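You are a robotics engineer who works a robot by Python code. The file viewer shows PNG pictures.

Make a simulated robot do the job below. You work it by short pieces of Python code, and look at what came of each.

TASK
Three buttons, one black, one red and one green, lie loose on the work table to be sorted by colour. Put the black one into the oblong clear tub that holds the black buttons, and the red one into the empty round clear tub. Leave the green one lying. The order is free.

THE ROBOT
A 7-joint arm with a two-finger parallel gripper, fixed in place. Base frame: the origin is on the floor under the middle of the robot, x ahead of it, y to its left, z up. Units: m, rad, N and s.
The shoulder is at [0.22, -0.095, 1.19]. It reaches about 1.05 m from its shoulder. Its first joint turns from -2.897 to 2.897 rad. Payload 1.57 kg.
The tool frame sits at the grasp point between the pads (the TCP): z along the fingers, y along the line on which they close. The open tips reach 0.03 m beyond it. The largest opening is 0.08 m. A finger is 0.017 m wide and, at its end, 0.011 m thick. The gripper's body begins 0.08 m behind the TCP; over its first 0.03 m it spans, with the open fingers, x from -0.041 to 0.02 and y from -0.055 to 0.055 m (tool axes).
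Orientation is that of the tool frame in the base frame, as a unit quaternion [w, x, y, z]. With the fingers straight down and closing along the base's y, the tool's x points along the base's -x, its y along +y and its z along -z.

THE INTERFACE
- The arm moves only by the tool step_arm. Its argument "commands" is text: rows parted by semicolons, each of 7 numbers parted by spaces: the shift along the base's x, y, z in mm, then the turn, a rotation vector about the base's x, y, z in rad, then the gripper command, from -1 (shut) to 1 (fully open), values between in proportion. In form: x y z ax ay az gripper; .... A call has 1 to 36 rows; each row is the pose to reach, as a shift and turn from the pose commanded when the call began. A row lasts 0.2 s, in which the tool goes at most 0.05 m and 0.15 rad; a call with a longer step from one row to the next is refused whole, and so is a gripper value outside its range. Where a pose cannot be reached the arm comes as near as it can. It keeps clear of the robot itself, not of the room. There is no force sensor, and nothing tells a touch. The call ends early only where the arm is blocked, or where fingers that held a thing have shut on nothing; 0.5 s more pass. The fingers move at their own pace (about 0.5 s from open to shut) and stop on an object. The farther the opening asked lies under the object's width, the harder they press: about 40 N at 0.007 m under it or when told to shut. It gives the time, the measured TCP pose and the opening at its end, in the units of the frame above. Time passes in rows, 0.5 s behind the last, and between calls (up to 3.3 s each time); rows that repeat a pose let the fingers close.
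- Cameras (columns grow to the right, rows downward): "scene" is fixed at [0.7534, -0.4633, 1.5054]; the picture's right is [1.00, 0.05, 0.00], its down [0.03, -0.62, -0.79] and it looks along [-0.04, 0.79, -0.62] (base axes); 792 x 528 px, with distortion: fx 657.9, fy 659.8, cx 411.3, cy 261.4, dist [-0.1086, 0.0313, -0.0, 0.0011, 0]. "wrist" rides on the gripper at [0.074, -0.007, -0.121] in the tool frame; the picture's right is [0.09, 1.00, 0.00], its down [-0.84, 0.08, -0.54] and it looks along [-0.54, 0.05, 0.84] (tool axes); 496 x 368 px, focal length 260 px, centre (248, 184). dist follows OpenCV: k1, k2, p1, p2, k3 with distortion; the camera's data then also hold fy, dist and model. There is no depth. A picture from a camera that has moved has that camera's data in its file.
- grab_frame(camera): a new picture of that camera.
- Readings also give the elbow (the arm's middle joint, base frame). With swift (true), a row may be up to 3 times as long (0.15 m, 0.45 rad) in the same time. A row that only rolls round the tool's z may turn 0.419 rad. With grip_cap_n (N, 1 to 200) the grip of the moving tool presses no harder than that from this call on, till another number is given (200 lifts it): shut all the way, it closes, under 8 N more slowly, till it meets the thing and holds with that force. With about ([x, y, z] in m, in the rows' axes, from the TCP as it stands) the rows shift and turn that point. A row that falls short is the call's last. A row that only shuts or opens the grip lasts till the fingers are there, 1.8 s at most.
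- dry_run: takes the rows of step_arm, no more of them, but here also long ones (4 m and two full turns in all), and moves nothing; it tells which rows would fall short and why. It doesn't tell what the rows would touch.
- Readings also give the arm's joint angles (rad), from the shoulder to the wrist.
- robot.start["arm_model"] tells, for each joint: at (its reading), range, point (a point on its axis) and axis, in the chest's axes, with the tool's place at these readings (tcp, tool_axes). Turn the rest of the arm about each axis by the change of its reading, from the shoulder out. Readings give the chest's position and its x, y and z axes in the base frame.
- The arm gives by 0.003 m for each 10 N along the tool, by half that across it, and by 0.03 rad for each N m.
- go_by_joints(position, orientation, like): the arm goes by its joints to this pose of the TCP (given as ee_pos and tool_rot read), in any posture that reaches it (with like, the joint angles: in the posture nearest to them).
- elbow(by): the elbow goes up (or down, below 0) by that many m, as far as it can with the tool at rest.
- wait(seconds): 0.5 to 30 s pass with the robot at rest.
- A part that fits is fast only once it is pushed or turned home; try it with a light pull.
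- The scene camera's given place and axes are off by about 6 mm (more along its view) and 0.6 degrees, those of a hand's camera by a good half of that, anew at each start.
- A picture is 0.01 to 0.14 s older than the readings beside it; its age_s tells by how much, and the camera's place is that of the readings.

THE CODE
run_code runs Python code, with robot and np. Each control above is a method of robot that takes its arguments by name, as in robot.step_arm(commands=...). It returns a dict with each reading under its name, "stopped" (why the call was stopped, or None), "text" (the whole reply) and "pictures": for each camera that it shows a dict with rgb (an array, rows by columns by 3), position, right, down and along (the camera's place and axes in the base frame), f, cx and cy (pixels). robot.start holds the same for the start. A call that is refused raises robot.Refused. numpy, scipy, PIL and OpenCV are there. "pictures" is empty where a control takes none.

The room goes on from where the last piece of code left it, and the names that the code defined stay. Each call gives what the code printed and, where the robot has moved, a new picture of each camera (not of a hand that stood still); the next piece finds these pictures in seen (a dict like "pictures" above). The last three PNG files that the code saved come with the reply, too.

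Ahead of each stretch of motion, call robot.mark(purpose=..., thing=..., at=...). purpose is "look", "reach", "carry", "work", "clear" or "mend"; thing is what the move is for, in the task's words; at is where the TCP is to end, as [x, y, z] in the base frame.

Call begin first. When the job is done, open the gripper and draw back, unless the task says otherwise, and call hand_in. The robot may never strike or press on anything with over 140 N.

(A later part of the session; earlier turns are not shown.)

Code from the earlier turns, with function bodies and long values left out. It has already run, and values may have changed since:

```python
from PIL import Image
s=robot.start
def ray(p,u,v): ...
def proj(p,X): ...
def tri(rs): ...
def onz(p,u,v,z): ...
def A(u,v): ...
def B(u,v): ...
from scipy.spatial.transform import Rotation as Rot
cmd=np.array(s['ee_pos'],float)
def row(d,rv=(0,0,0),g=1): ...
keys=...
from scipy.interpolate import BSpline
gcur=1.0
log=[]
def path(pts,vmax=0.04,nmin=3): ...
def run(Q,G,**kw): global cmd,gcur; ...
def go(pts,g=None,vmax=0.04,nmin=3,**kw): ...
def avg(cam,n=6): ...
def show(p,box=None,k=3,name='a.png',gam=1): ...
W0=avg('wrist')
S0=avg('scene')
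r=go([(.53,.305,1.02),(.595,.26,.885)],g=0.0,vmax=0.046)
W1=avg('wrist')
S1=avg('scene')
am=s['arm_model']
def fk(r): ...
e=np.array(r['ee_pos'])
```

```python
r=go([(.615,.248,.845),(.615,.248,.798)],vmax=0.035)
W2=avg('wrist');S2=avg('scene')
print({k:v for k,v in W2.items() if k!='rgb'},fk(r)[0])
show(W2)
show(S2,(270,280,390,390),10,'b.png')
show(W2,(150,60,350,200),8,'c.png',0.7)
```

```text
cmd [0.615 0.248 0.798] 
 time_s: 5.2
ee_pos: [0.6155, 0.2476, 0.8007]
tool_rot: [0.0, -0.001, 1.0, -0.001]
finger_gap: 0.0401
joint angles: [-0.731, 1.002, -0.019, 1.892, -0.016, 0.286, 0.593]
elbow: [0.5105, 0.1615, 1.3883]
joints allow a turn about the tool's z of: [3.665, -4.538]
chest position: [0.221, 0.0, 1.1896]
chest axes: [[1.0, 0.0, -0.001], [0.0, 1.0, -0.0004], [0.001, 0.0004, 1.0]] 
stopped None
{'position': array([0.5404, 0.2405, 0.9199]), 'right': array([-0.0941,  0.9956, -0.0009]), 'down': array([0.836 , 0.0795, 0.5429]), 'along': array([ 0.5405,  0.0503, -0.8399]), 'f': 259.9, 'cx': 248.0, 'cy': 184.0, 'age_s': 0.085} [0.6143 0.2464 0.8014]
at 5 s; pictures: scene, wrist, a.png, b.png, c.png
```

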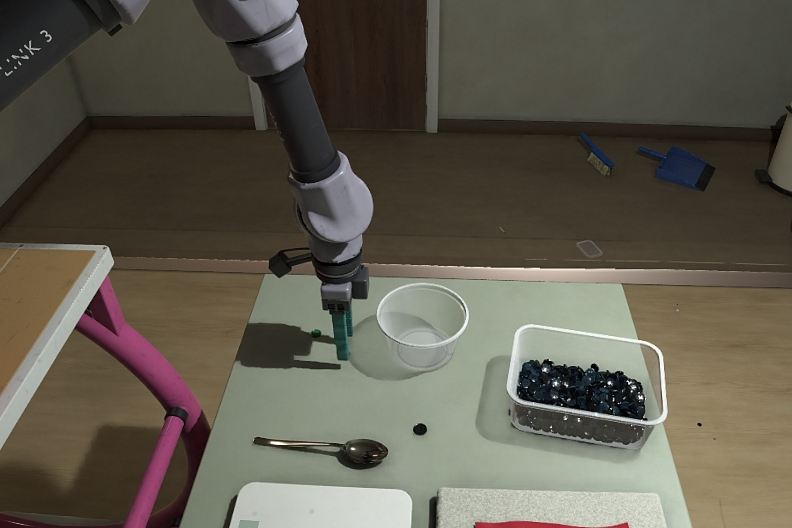

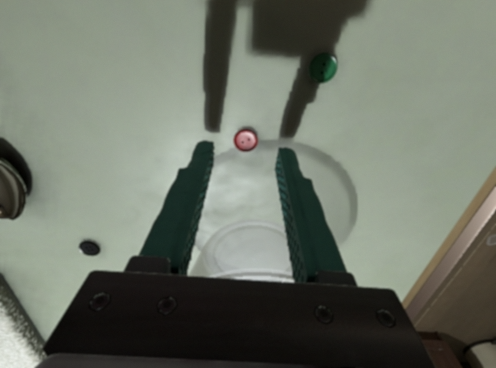

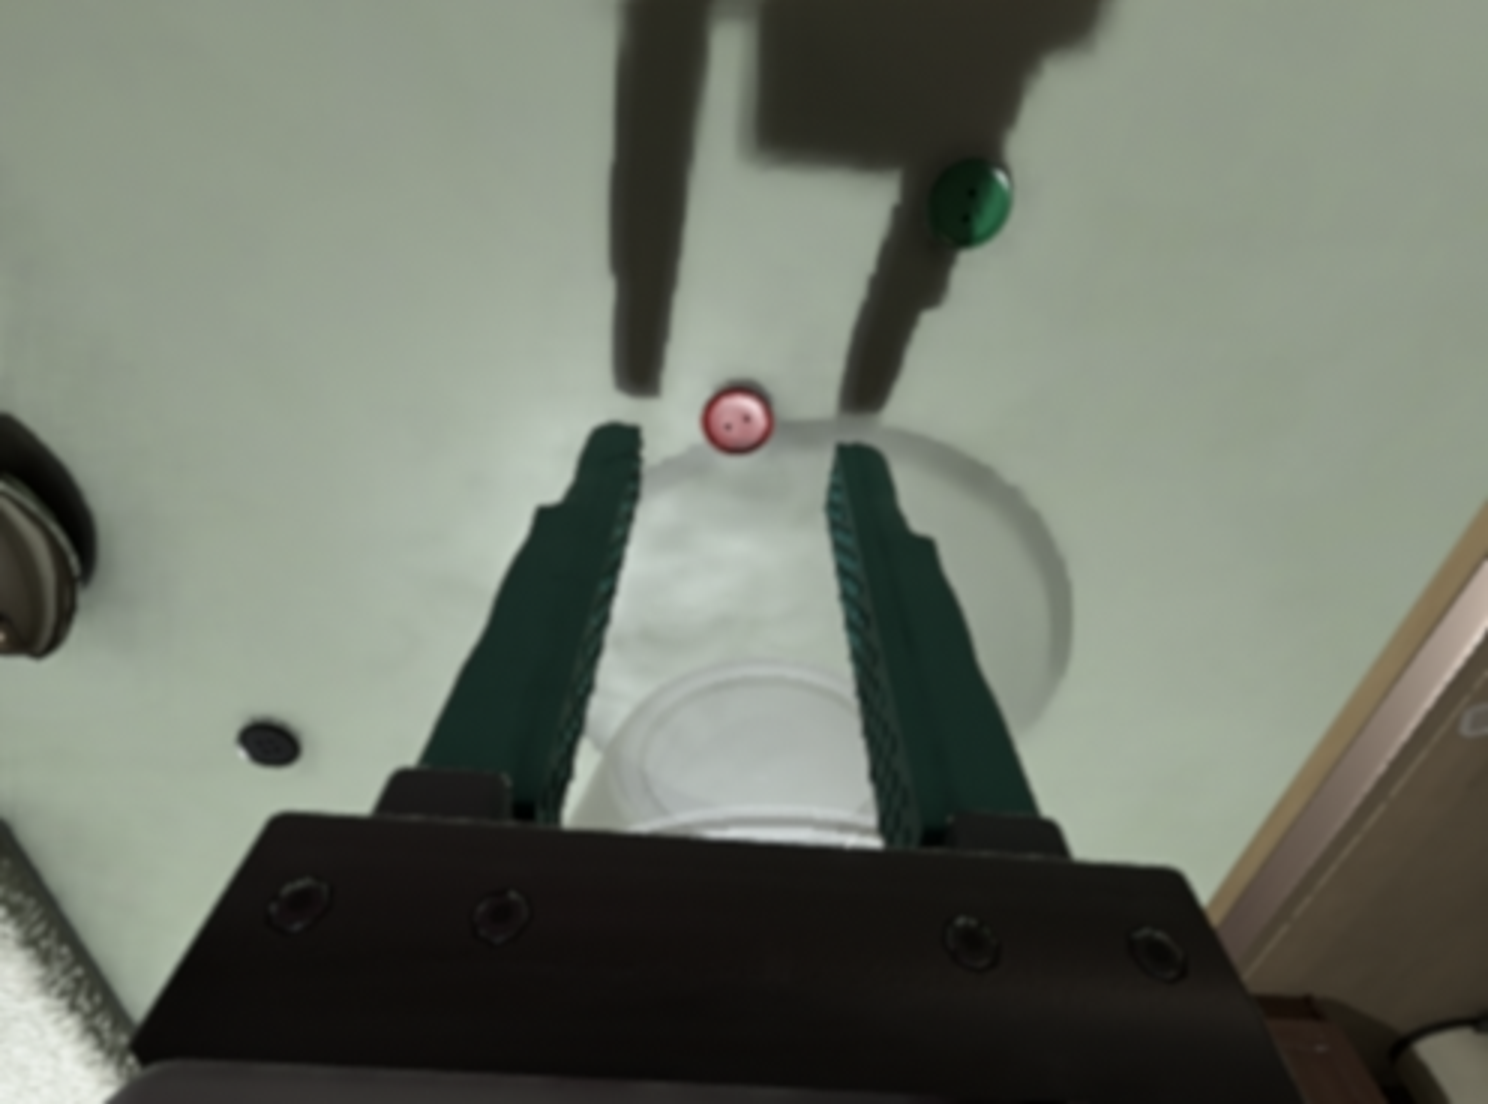

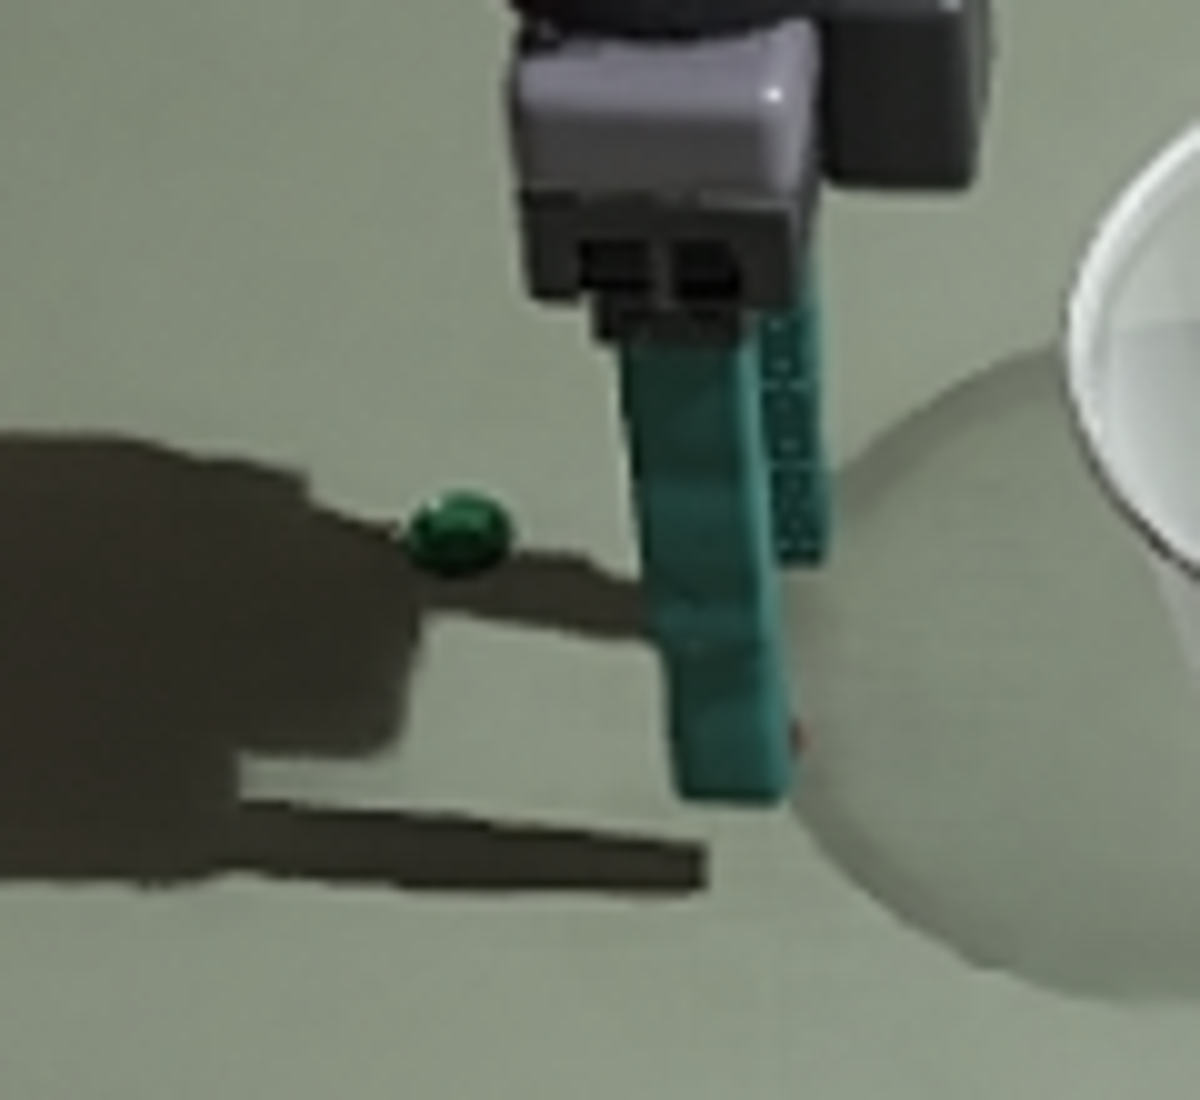

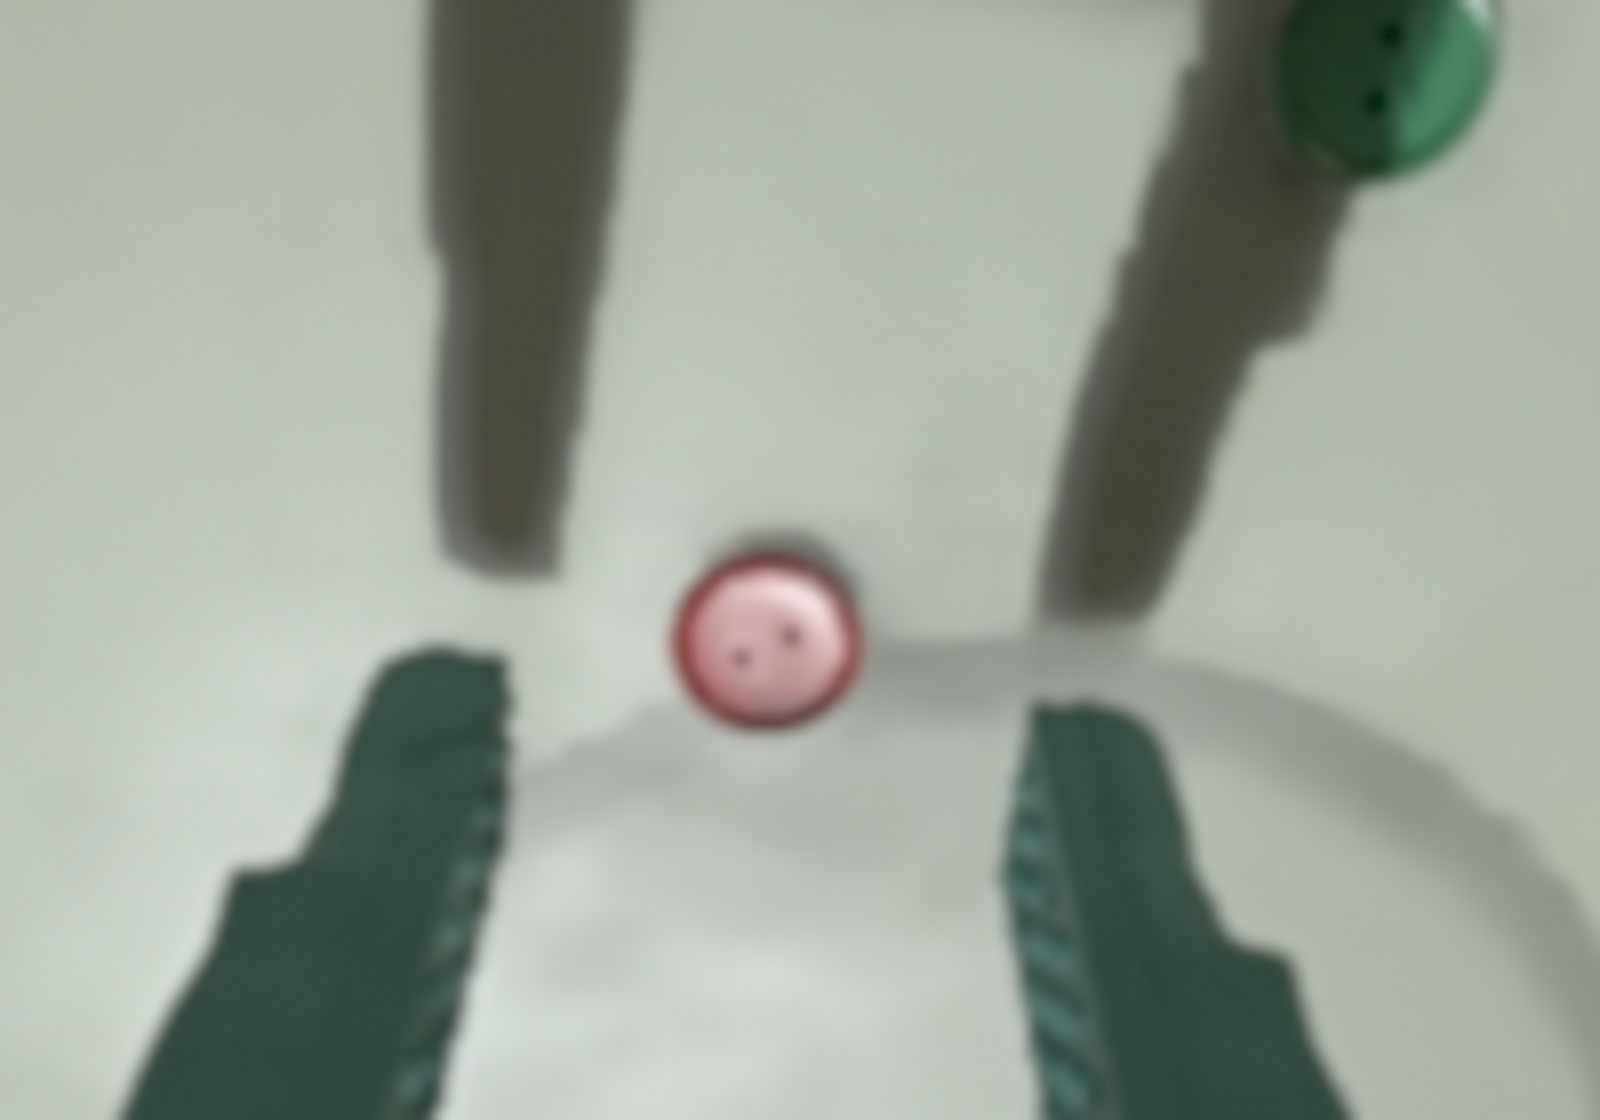

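```python
from scipy.optimize import least_squares
def Z(x0,y0,k): return lambda u,v:(x0+(u+.5)/k-.5,y0+(v+.5)/k-.5)
z1=Z(150,100,8);z2=Z(150,60,8);s1=Z(230,240,8);s2=Z(270,280,10);s0=Z(60,0,8)
# everything in "cmd" coordinates
poses=[np.array(s['ee_pos']),np.array([.595,.26,.885]),np.array([.615,.248,.798])]
Rw=np.array([W0['right'],W0['down'],W0['along']]);Rw=(Rw+np.array([W1['right'],W1['down'],W1['along']])+np.array([W2['right'],W2['down'],W2['along']]))/3
Rs=np.array([S0['right'],S0['down'],S0['along']])
obsW=[(1,'red',z1(661,188)),(2,'red',z2(767,642)),(1,'green',B(846,222)),(2,'green',B(969,203)),(1,'black',B(354,620)),(2,'black',B(268,743)),(0,'corner',z1(694,295))]
obsS=[('red',s1(916,915)),('green',s1(687,748)),('black',A(720,677)),('corner',s1(280,272))]
# finger corners: pose, gap, side, edge(-1 near,+1 far), px
finW=[(.08,-1,-1,z1(256,318)),(.08,1,-1,z1(1277,405)),(.08,-1,1,z1(266,490)),(.08,1,1,z1(1236,570)),(.04,-1,-1,z1(506,338)),(.04,1,-1,z1(1032,383)),(.04,1,1,z1(1003,552))]
finS=[(0,.08,s0(858,711)),(1,.04,s1(812,385)),(2,.04,s2(775,566))]
shW=[(1,-1,B(729,48)),(1,1,B(891,71)),(2,-1,z2(559,580)),(2,1,z2(1034,622))]
shS=[(1,-1,s1(441,898)),(1,1,s1(495,733)),(2,-1,s2(707,843))]
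def unpack(x):
    d={};i=0
    for n,k in [('wt',3),('wr',3),('st',3),('sr',3),('red',2),('green',2),('black',2),('corner',2),('zt',1),('hw',1),('eg',1),('L',3),('dp',3*len(poses)),('dr',3*len(poses))]:
        d[n]=x[i:i+k];i+=k
    return d
def camW(d,i=None):
    R=Rw@Rot.from_rotvec(d['wr']).as_matrix().T;t=np.array([-.0743,-.0072,.1205])+d['wt']
    if i is not None:
        M=Rot.from_rotvec(d['dr'][3*i:3*i+3]).as_matrix();R=R@M.T;t=M@t+poses[i]+d['dp'][3*i:3*i+3]
    return dict(position=t,right=R[0],down=R[1],along=R[2],f=259.9,cx=247.5,cy=183.5)
def camS(d):
    R=Rs@Rot.from_rotvec(d['sr']).as_matrix().T;p={k:v for k,v in S0.items() if k!='rgb'}
    p.update(position=S0['position']+d['st']-[0,0,.003],right=R[0],down=R[1],along=R[2]);return p
def res(x,wsh=1,pr=False):
    d=unpack(x);zt=d['zt'][0];hw=d['hw'][0];eg=d['eg'][0];o=[]
    P=lambda n:np.r_[d[n],zt+(0 if n=='corner' else .002)]
    cs=camS(d)
    for i,n,px in obsW:o.append((proj(camW(d,i),P(n))[0]-px)/.35)
    for n,px in obsS:o.append((proj(cs,P(n))[0]-px)/.35)
    for g,sd,ed,px in finW:o.append((proj(camW(d),[ed*hw,sd*(g/2+eg),-.03])[0]-px)/.5)
    for i,g,px in finS:o.append((proj(cs,poses[i]+d['dp'][3*i:3*i+3]+[0,g/2+eg,-.03])[0]-px)/[1,.4])
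    def sh(i,sd):
        T=poses[i]+d['dp'][3*i:3*i+3]+[hw,sd*(.02+eg),-.03];L=d['L'];return T+(T-L)*(zt-T[2])/(T[2]-L[2])
    for i,sd,px in shW:o.append(wsh*(proj(camW(d,i),sh(i,sd))[0]-px)/1.2)
    for i,sd,px in shS:o.append(wsh*(proj(cs,sh(i,sd))[0]-px)/.7)
    if pr:print(np.array(o).round(1).tolist())
    o+=[d['wt']/.003,d['wr']/.005,d['st']/.006,d['sr']/.008,d['dp']/.0005,d['dr']/.002,(d['L']-[2,0,2.5])/2,(d['hw']-.008)/.001,d['eg']/.001]
    return np.concatenate(o)
def solve(wsh=1):
    x0=np.r_[np.zeros(12),.615,.248,.562,.29,.738,.11,.44,.44,.748,.008,0,2,0,2.5,np.zeros(6*len(poses))]
    f=least_squares(res,x0,args=(wsh,),x_scale='jac');res(f.x,wsh,True)
    sd=np.sqrt(np.diag(np.linalg.inv(f.jac.T@f.jac)));d=unpack(f.x);e=unpack(sd)
    for k in d:
        if k not in('dp','dr'):print(k,d[k],'+-',e[k])
    return d
solve(0);D=solve(1)
```

```text
[[0.3, -0.1], [-0.1, -0.0], [0.1, -0.1], [0.2, 0.0], [0.1, 0.2], [-0.2, 0.2], [-0.4, -0.0], [0.2, 0.3], [0.1, 1.0], [-0.3, -0.1], [0.0, -0.5], [0.0, -0.3], [-0.4, -0.1], [-0.4, 0.1], [-0.2, 0.1], [0.5, 0.1], [0.0, 0.2], [0.1, -0.2], [0.0, 0.2], [-0.1, 0.2], [-0.2, -1.1], [0.0, -0.0], [0.0, -0.0], [0.0, -0.0], [0.0, -0.0], [-0.0, -0.0], [-0.0, -0.0], [-0.0, -0.0]]
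wt [-0.0031  0.0022  0.0035] +- [0.0006 0.0006 0.001 ]
wr [-0.0029 -0.001  -0.0014] +- [0.0034 0.0031 0.0026]
st [-0.0042  0.002  -0.0059] +- [0.0039 0.0029 0.0042]
sr [-0.0027  0.0001 -0.0004] +- [0.0038 0.0036 0.003 ]
red [0.6121 0.2475] +- [0.0006 0.0005]
green [0.5601 0.2907] +- [0.0006 0.0006]
black [0.7348 0.1098] +- [0.001  0.0008]
corner [0.4428 0.4407] +- [0.001  0.0013]
zt [0.7469] +- [0.001]
hw [0.0078] +- [0.0001]
eg [0.0012] +- [0.0002]
L [2.  0.  2.5] +- [2. 2. 2.]
[[0.3, -0.1], [-0.1, 0.0], [0.1, 0.1], [0.2, 0.0], [0.2, 0.1], [-0.2, 0.2], [-0.4, -0.0], [0.1, 0.3], [-0.1, 1.1], [-0.3, -0.2], [0.0, -0.5], [0.2, -0.4], [-0.4, -0.0], [-0.3, 0.1], [-0.2, 0.2], [0.6, 0.1], [0.1, 0.2], [0.1, -0.1], [0.0, 0.2], [-0.1, 0.3], [-0.1, -0.8], [-0.5, 0.6], [-0.1, -0.8], [-0.5, -0.4], [0.2, -0.3], [1.1, -0.3], [-0.7, -0.6], [0.1, 0.2]]
wt [-0.0033  0.0022  0.0037] +- [0.0006 0.0006 0.0009]
wr [-0.003  -0.001  -0.0009] +- [0.0032 0.003  0.0025]
st [-0.0034  0.0024 -0.0071] +- [0.0038 0.0028 0.004 ]
sr [-0.0019  0.0009  0.0001] +- [0.0037 0.0036 0.0029]
red [0.612  0.2475] +- [0.0006 0.0005]
green [0.5599 0.2906] +- [0.0006 0.0006]
black [0.7346 0.1099] +- [0.0009 0.0008]
corner [0.4427 0.4407] +- [0.001  0.0012]
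zt [0.7472] +- [0.0008]
hw [0.0078] +- [0.0001]
eg [0.0012] +- [0.0002]
L [1.4127 0.135  1.8905] +- [0.2285 0.0353 0.2866]
at 5 s; pictures: none, as the robot has not moved
```

```python
robot.mark(purpose='reach',thing='red button',at=[0.612,0.2475,0.7805])
r=go([(.612,.2475,.788),(.612,.2475,.7775)],g=-0.22,nmin=3,grip_cap_n=12)
W3=avg('wrist');S3=avg('scene')
print(fk(r)[0])
show(S3,(270,280,390,390),8,'b.png')
show(W3,(150,100,350,200),8,'c.png',0.7)
```

```text
cmd [0.612  0.2475 0.7775] 
 time_s: 6.2
ee_pos: [0.6126, 0.248, 0.7798]
tool_rot: [-0.001, 0.0, 1.0, -0.001]
finger_gap: 0.031
joint angles: [-0.733, 1.044, -0.016, 1.878, -0.007, 0.257, 0.602]
elbow: [0.5171, 0.1674, 1.3746]
joints allow a turn about the tool's z of: [3.665, -4.538]
chest position: [0.221, -0.0001, 1.1896]
chest axes: [[1.0, 0.0, -0.001], [0.0, 1.0, -0.0004], [0.001, 0.0004, 1.0]] 
stopped None
[0.6105 0.2463 0.7813]
at 6 s; pictures: scene, wrist, b.png, c.png
```

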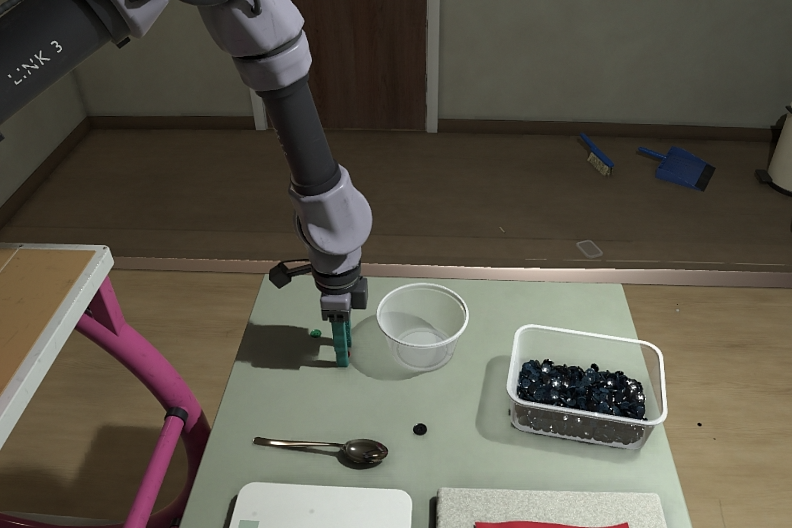

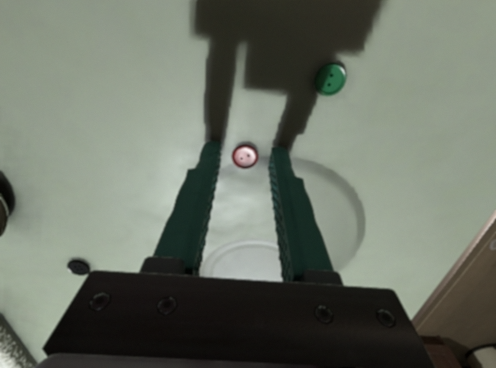

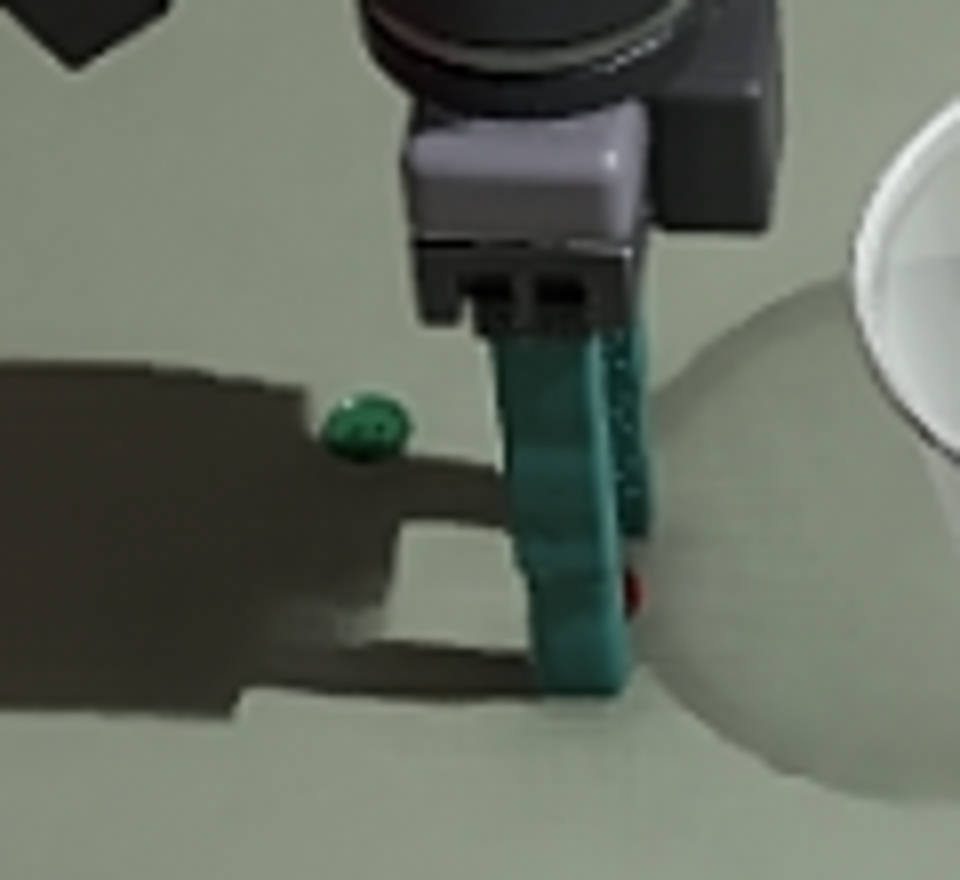

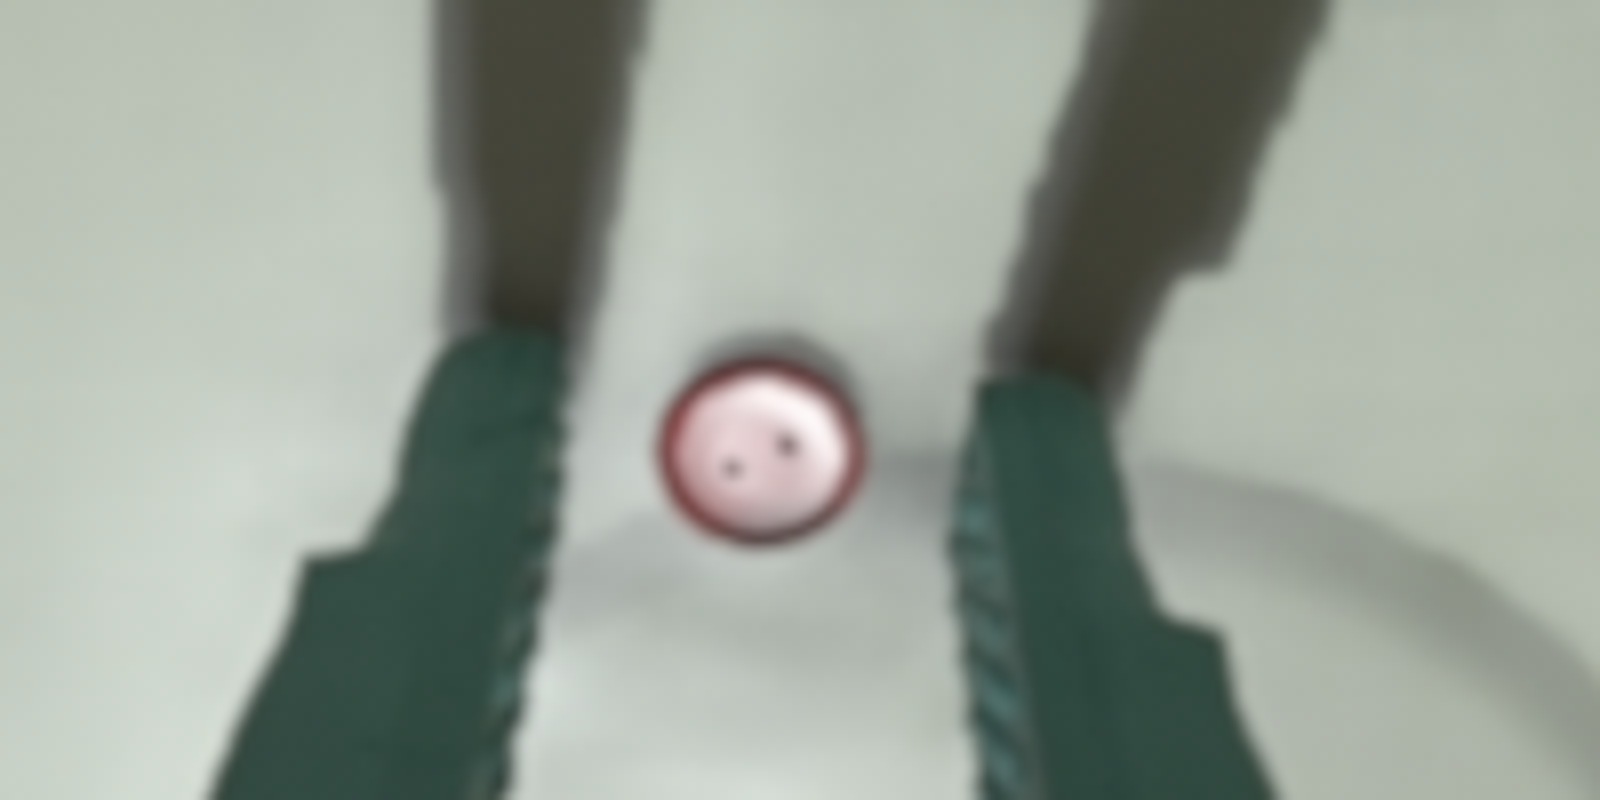

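```python
show(W3,(290,40,370,120),10,'a.png',0.7);show(W3,(40,230,120,310),10,'b.png',0.7)
poses.append(cmd.copy());obsW.append((3,'red',z1(761,453)));finS.append((3,.031,Z(270,280,8)(606,541)))
D=solve(1)
print(proj(camW(D,3),[np.r_[D['green'],.749],np.r_[D['black'],.749]]))
cs=camS(D)
print('round bottom',onz(cs,*A(730,358),.749),onz(camW(D,1),*B(722,640),.749))
for z in (.81,.82,.83):
    print(z,[onz(cs,*A(*a),z)[:2] for a in [(546,218),(916,220),(730,90),(730,350)]])
    print('   ',[onz(cs,*A(*a),z)[:2] for a in [(1108,248),(1690,335),(1715,675),(1058,565)]])
print([onz(cs,*A(*a),.747) for a in [(1090,670),(1610,765)]])
```

```text
[[0.3, -0.2], [-0.2, -0.1], [0.1, 0.1], [0.2, 0.0], [0.2, 0.1], [-0.2, 0.2], [-0.4, -0.0], [0.2, 0.2], [0.0, 0.4], [-0.1, 1.1], [-0.3, -0.1], [-0.0, -0.5], [0.2, -0.4], [-0.4, -0.0], [-0.3, 0.1], [-0.3, 0.2], [0.6, 0.1], [0.1, 0.2], [0.1, -0.1], [0.0, 0.2], [-0.0, 0.3], [-0.1, -0.7], [0.4, -0.3], [-0.4, 0.6], [-0.1, -0.8], [-0.5, -0.4], [0.2, -0.3], [1.1, -0.3], [-0.7, -0.6], [0.1, 0.2]]
wt [-0.0032  0.0022  0.0038] +- [0.0006 0.0006 0.0009]
wr [-0.0033 -0.0006 -0.0009] +- [0.0031 0.0028 0.0025]
st [-0.0035  0.0024 -0.0072] +- [0.0038 0.0028 0.0039]
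sr [-0.002   0.0011  0.0001] +- [0.0036 0.0035 0.0029]
red [0.6118 0.2474] +- [0.0005 0.0004]
green [0.5598 0.2905] +- [0.0005 0.0005]
black [0.7345 0.1098] +- [0.0008 0.0007]
corner [0.4426 0.4406] +- [0.001  0.0012]
zt [0.7472] +- [0.0007]
hw [0.0078] +- [0.0001]
eg [0.0012] +- [0.0002]
L [1.4169 0.1346 1.8949] +- [0.2272 0.0351 0.2852]
[[330.2758  78.935 ]
 [ 77.8961 266.749 ]]
round bottom [0.7331 0.264  0.749 ] [0.7306 0.2651 0.749 ]
0.81 [array([0.6618, 0.2755]), array([0.8031, 0.2806]), array([0.7296, 0.3544]), array([0.7343, 0.2087])]
    [array([0.8753, 0.2681]), array([1.0875, 0.2295]), array([1.0577, 0.0744]), array([0.8468, 0.1138])]
0.82 [array([0.663 , 0.2648]), array([0.8023, 0.2698]), array([0.7299, 0.3425]), array([0.7345, 0.199 ])]
    [array([0.8735, 0.2575]), array([1.0826, 0.2195]), array([1.0532, 0.0666]), array([0.8454, 0.1054])]
0.83 [array([0.6643, 0.254 ]), array([0.8015, 0.259 ]), array([0.7302, 0.3306]), array([0.7348, 0.1892])]
    [array([0.8717, 0.2468]), array([1.0776, 0.2094]), array([1.0487, 0.0588]), array([0.844, 0.097])]
[array([0.8641, 0.1197, 0.747 ]), array([1.0399, 0.0845, 0.747 ])]
at 6 s; pictures: a.png, b.png
```

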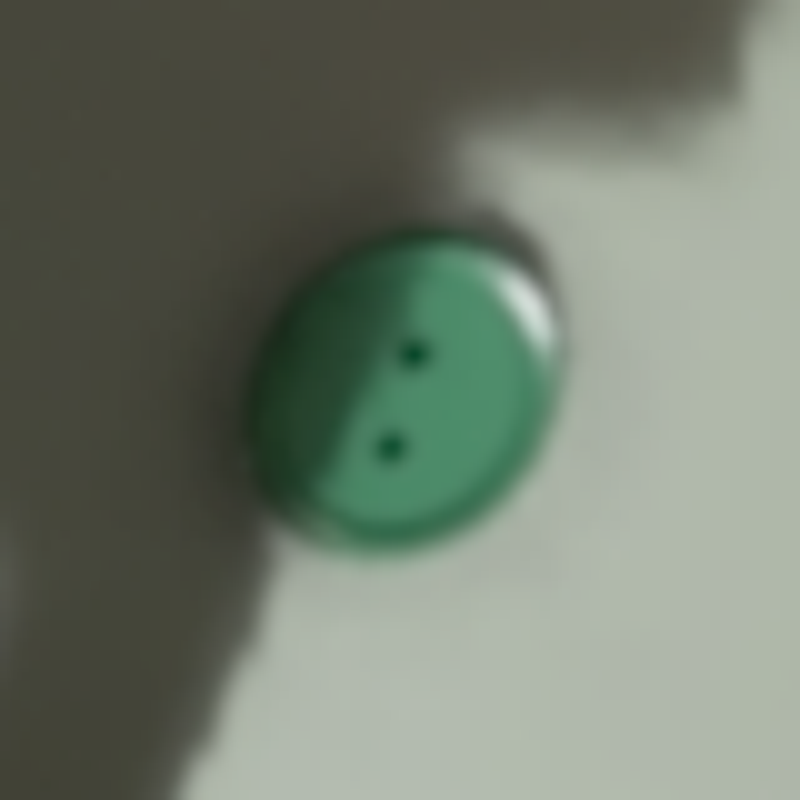

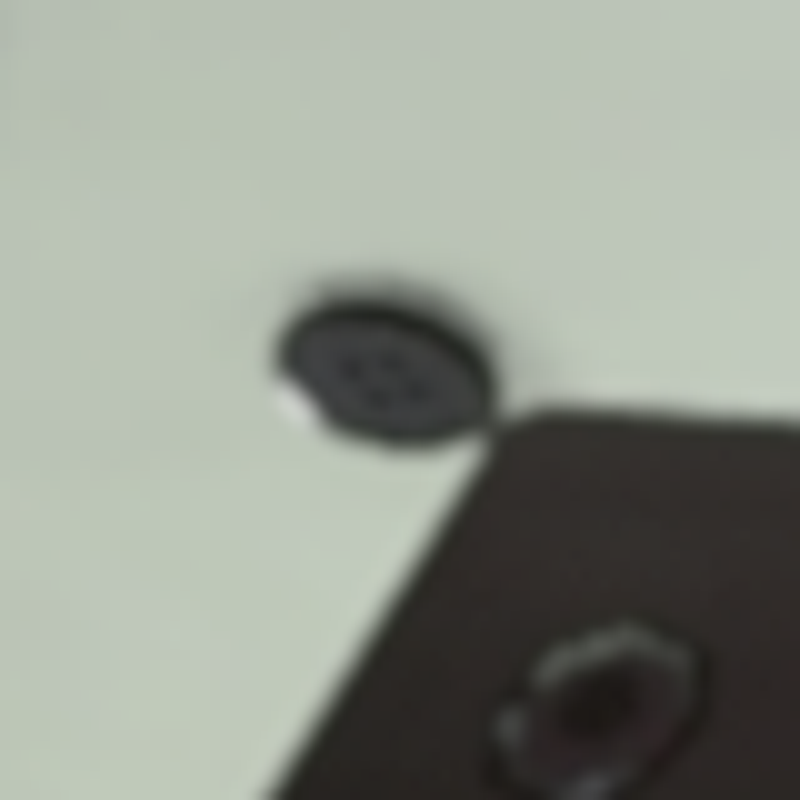

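```python
r=run([cmd],[-1.0],grip_cap_n=12)
W4=avg('wrist',3)
show(W4,(150,100,350,200),8,'c.png',0.7)
```

```text
cmd [0.612  0.2475 0.7775] 
 time_s: 7.5
ee_pos: [0.6124, 0.248, 0.7798]
tool_rot: [-0.002, 0.0, 1.0, -0.001]
finger_gap: 0.0173
joint angles: [-0.73, 1.044, -0.014, 1.876, -0.007, 0.26, 0.6]
elbow: [0.5161, 0.1699, 1.374]
joints allow a turn about the tool's z of: [3.665, -4.538]
chest position: [0.221, -0.0001, 1.1896]
chest axes: [[1.0, 0.0, -0.001], [0.0, 1.0, -0.0004], [0.001, 0.0004, 1.0]] 
stopped None
at 8 s; pictures: scene, wrist, c.png
```

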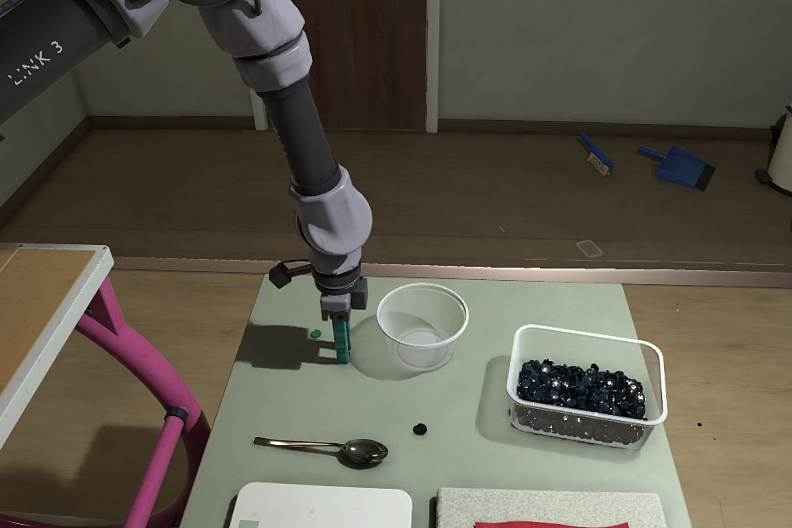

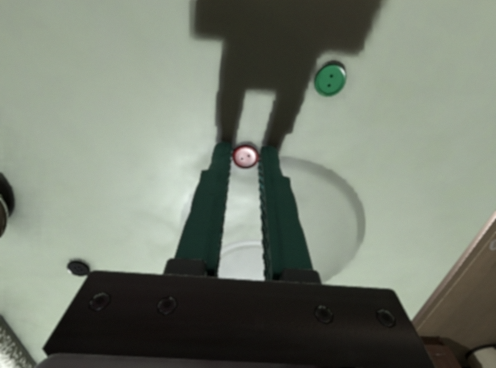

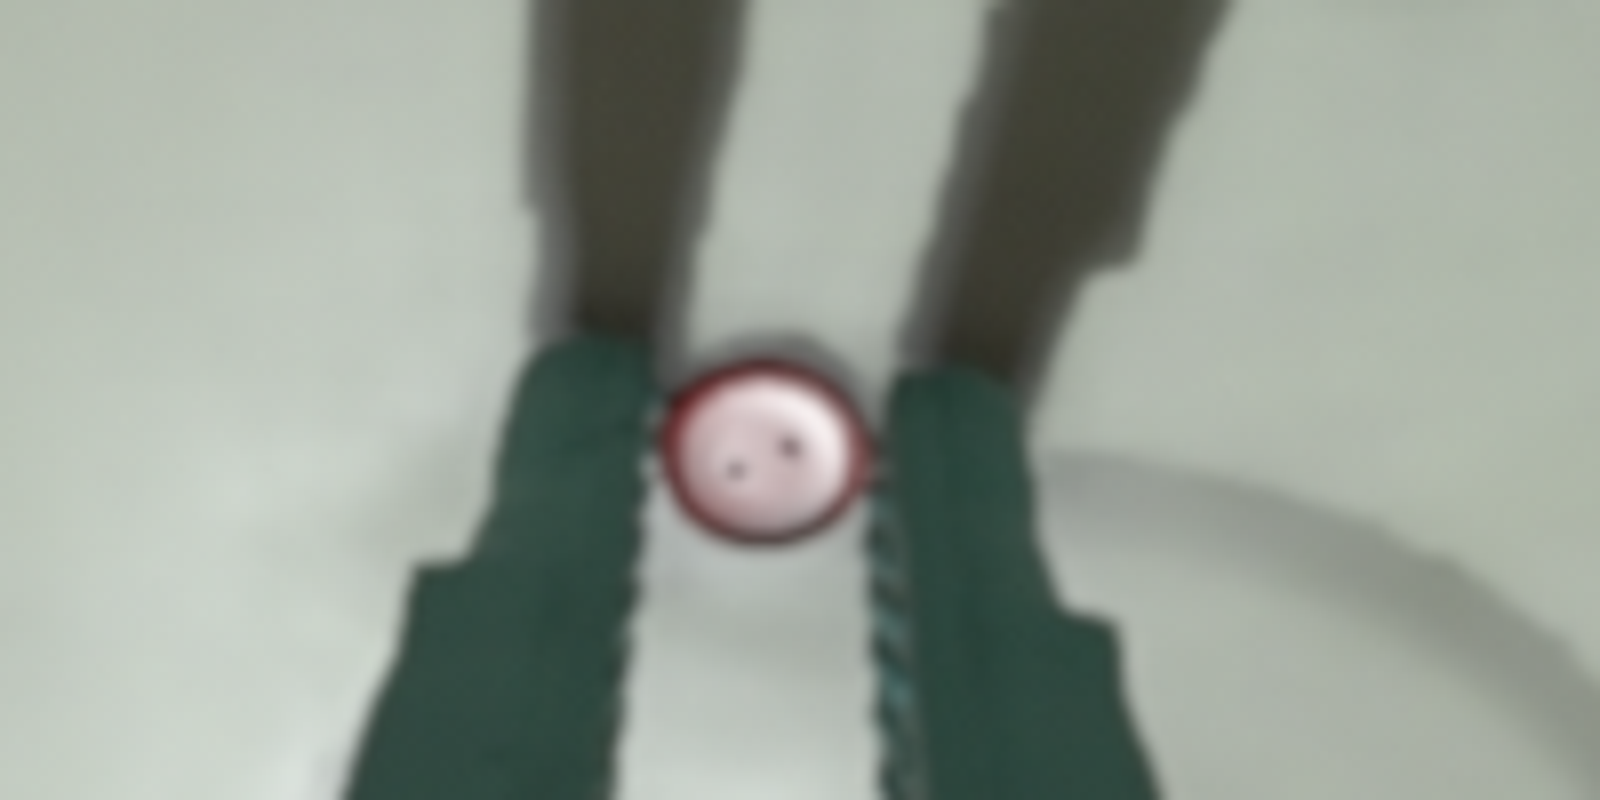

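```python
robot.mark(purpose='carry',thing='red button into the empty round clear tub',at=[0.732,0.2645,0.792])
r=go([(.612,.2475,.893),(.732,.2645,.893),(.732,.2645,.789)],vmax=0.034)
W5=avg('wrist',3);S5=avg('scene',3)
show(W5);show(S5,(350,260,500,390),8,'b.png')
```

```text
cmd [0.732  0.2645 0.789 ] 
 time_s: 10.6
ee_pos: [0.732, 0.2638, 0.7928]
tool_rot: [0.0, 0.001, 1.0, 0.002]
finger_gap: 0.0167
joint angles: [-0.623, 1.126, -0.019, 1.536, -0.096, 0.553, 0.435]
elbow: [0.5536, 0.1452, 1.3409]
joints allow a turn about the tool's z of: [3.665, -4.014]
chest position: [0.2211, -0.0001, 1.1896]
chest axes: [[1.0, 0.0, -0.0011], [0.0, 1.0, -0.0003], [0.0011, 0.0003, 1.0]] 
stopped None
at 11 s; pictures: scene, wrist, a.png, b.png
```

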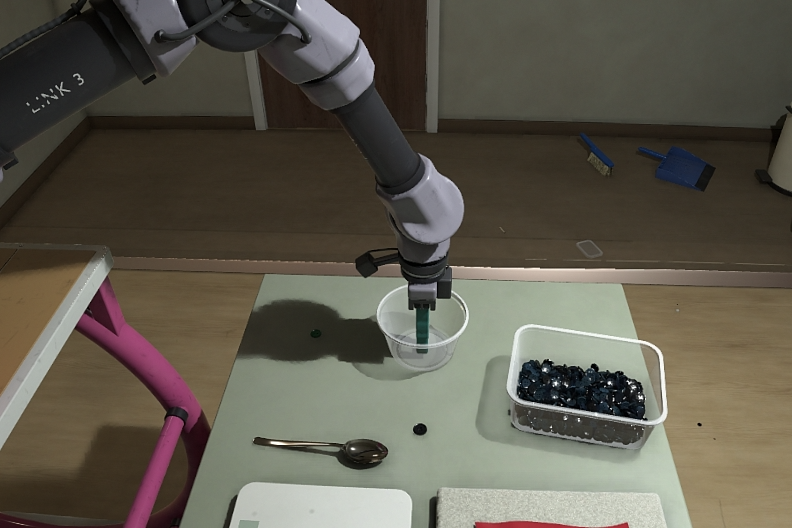

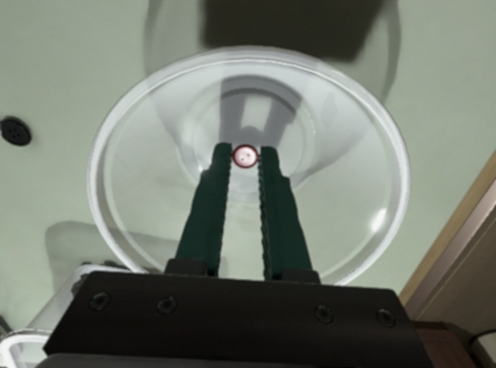

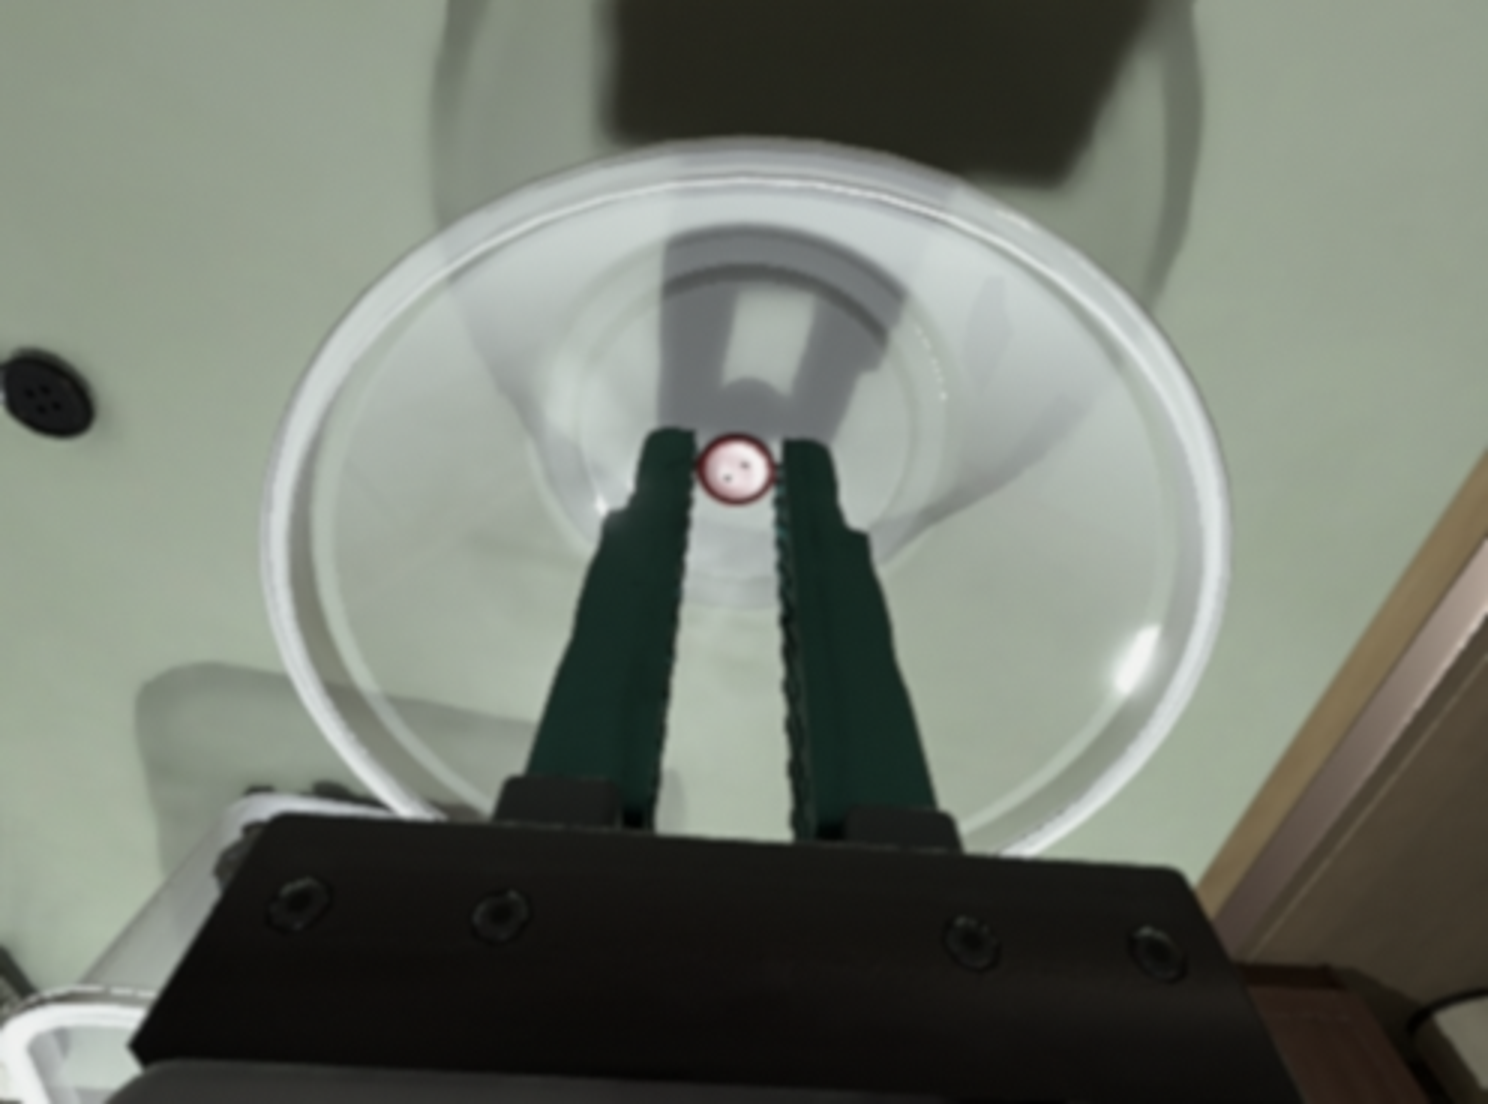

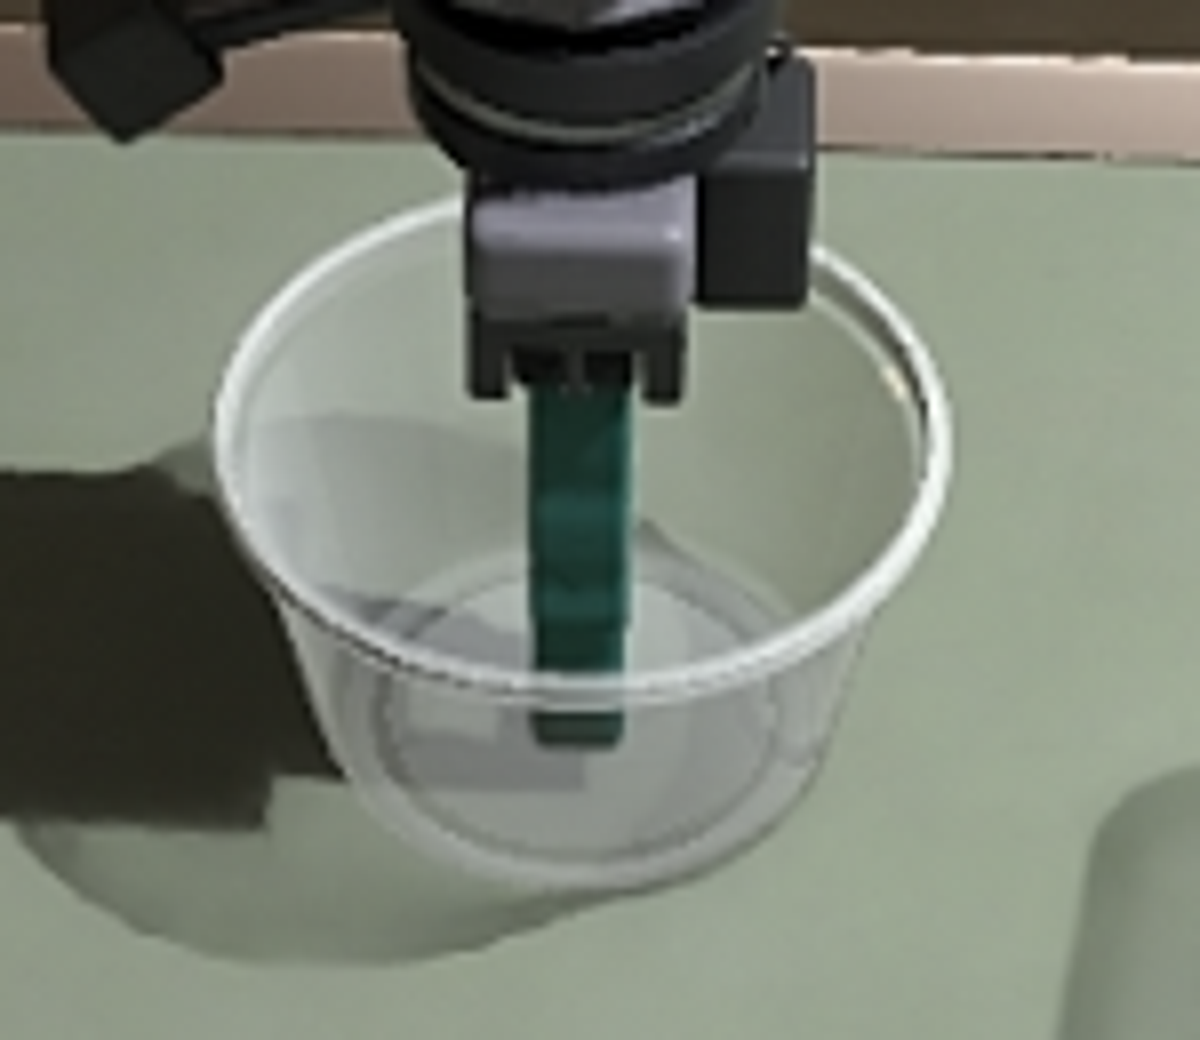

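```python
def camAt(p):
    c=camW(D);c['position']=c['position']+p;return c
print(onz(camAt(cmd),*B(44,397),.749))
robot.mark(purpose='clear',thing='red button',at=[0.732,0.2645,0.792])
r=run([cmd],[-0.15])
```

```text
[0.7341 0.1096 0.749 ]
cmd [0.732  0.2645 0.789 ] 
 time_s: 11.3
ee_pos: [0.7318, 0.2641, 0.7924]
tool_rot: [0.0, 0.001, 1.0, 0.002]
finger_gap: 0.0338
joint angles: [-0.625, 1.127, -0.019, 1.534, -0.096, 0.555, 0.433]
elbow: [0.5536, 0.1452, 1.3409]
joints allow a turn about the tool's z of: [3.665, -4.014]
chest position: [0.2211, -0.0001, 1.1896]
chest axes: [[1.0, 0.0, -0.0011], [0.0, 1.0, -0.0003], [0.0011, 0.0003, 1.0]] 
stopped None
at 11 s; pictures: scene, wrist
```

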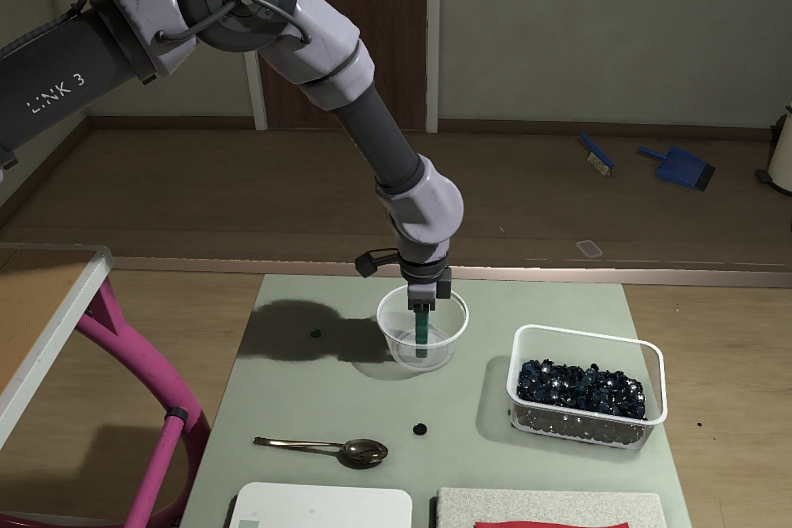

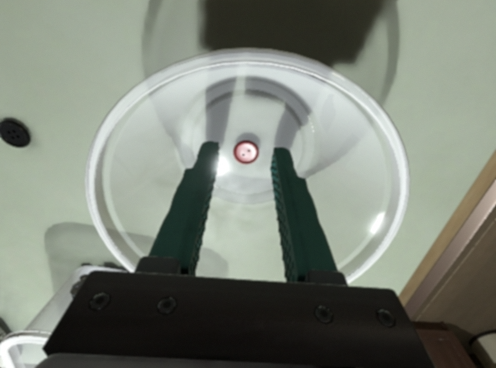

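```python
robot.mark(purpose='reach',thing='black button',at=[0.7343,0.1097,0.7805])
r=go([(.732,.2645,.90),(.7343,.1097,.90),(.7343,.1097,.795)],vmax=0.04)
W6=avg('wrist');S6=avg('scene');print(fk(r)[0])
show(W6,(150,60,350,200),8,'a.png',0.7);show(S6,(350,270,500,460),6,'b.png')
print(proj(camAt(cmd),[.7343,.1097,.7492]))
```

```text
cmd [0.7343 0.1097 0.795 ] 
 time_s: 14.2
ee_pos: [0.7343, 0.1086, 0.7976]
tool_rot: [-0.001, 0.001, 1.0, 0.002]
finger_gap: 0.0338
joint angles: [-0.375, 1.033, 0.002, 1.794, -0.082, 0.361, 0.276]
elbow: [0.5905, 0.0493, 1.3789]
joints allow a turn about the tool's z of: [3.84, -4.014]
chest position: [0.2221, 0.0011, 1.1899]
chest axes: [[1.0, -0.0001, -0.0011], [0.0001, 1.0, 0.0], [0.0011, 0.0, 1.0]] 
stopped None
[0.7345 0.1096 0.7992]
[[245.2459 145.5403]]
at 14 s; pictures: scene, wrist, a.png, b.png
```

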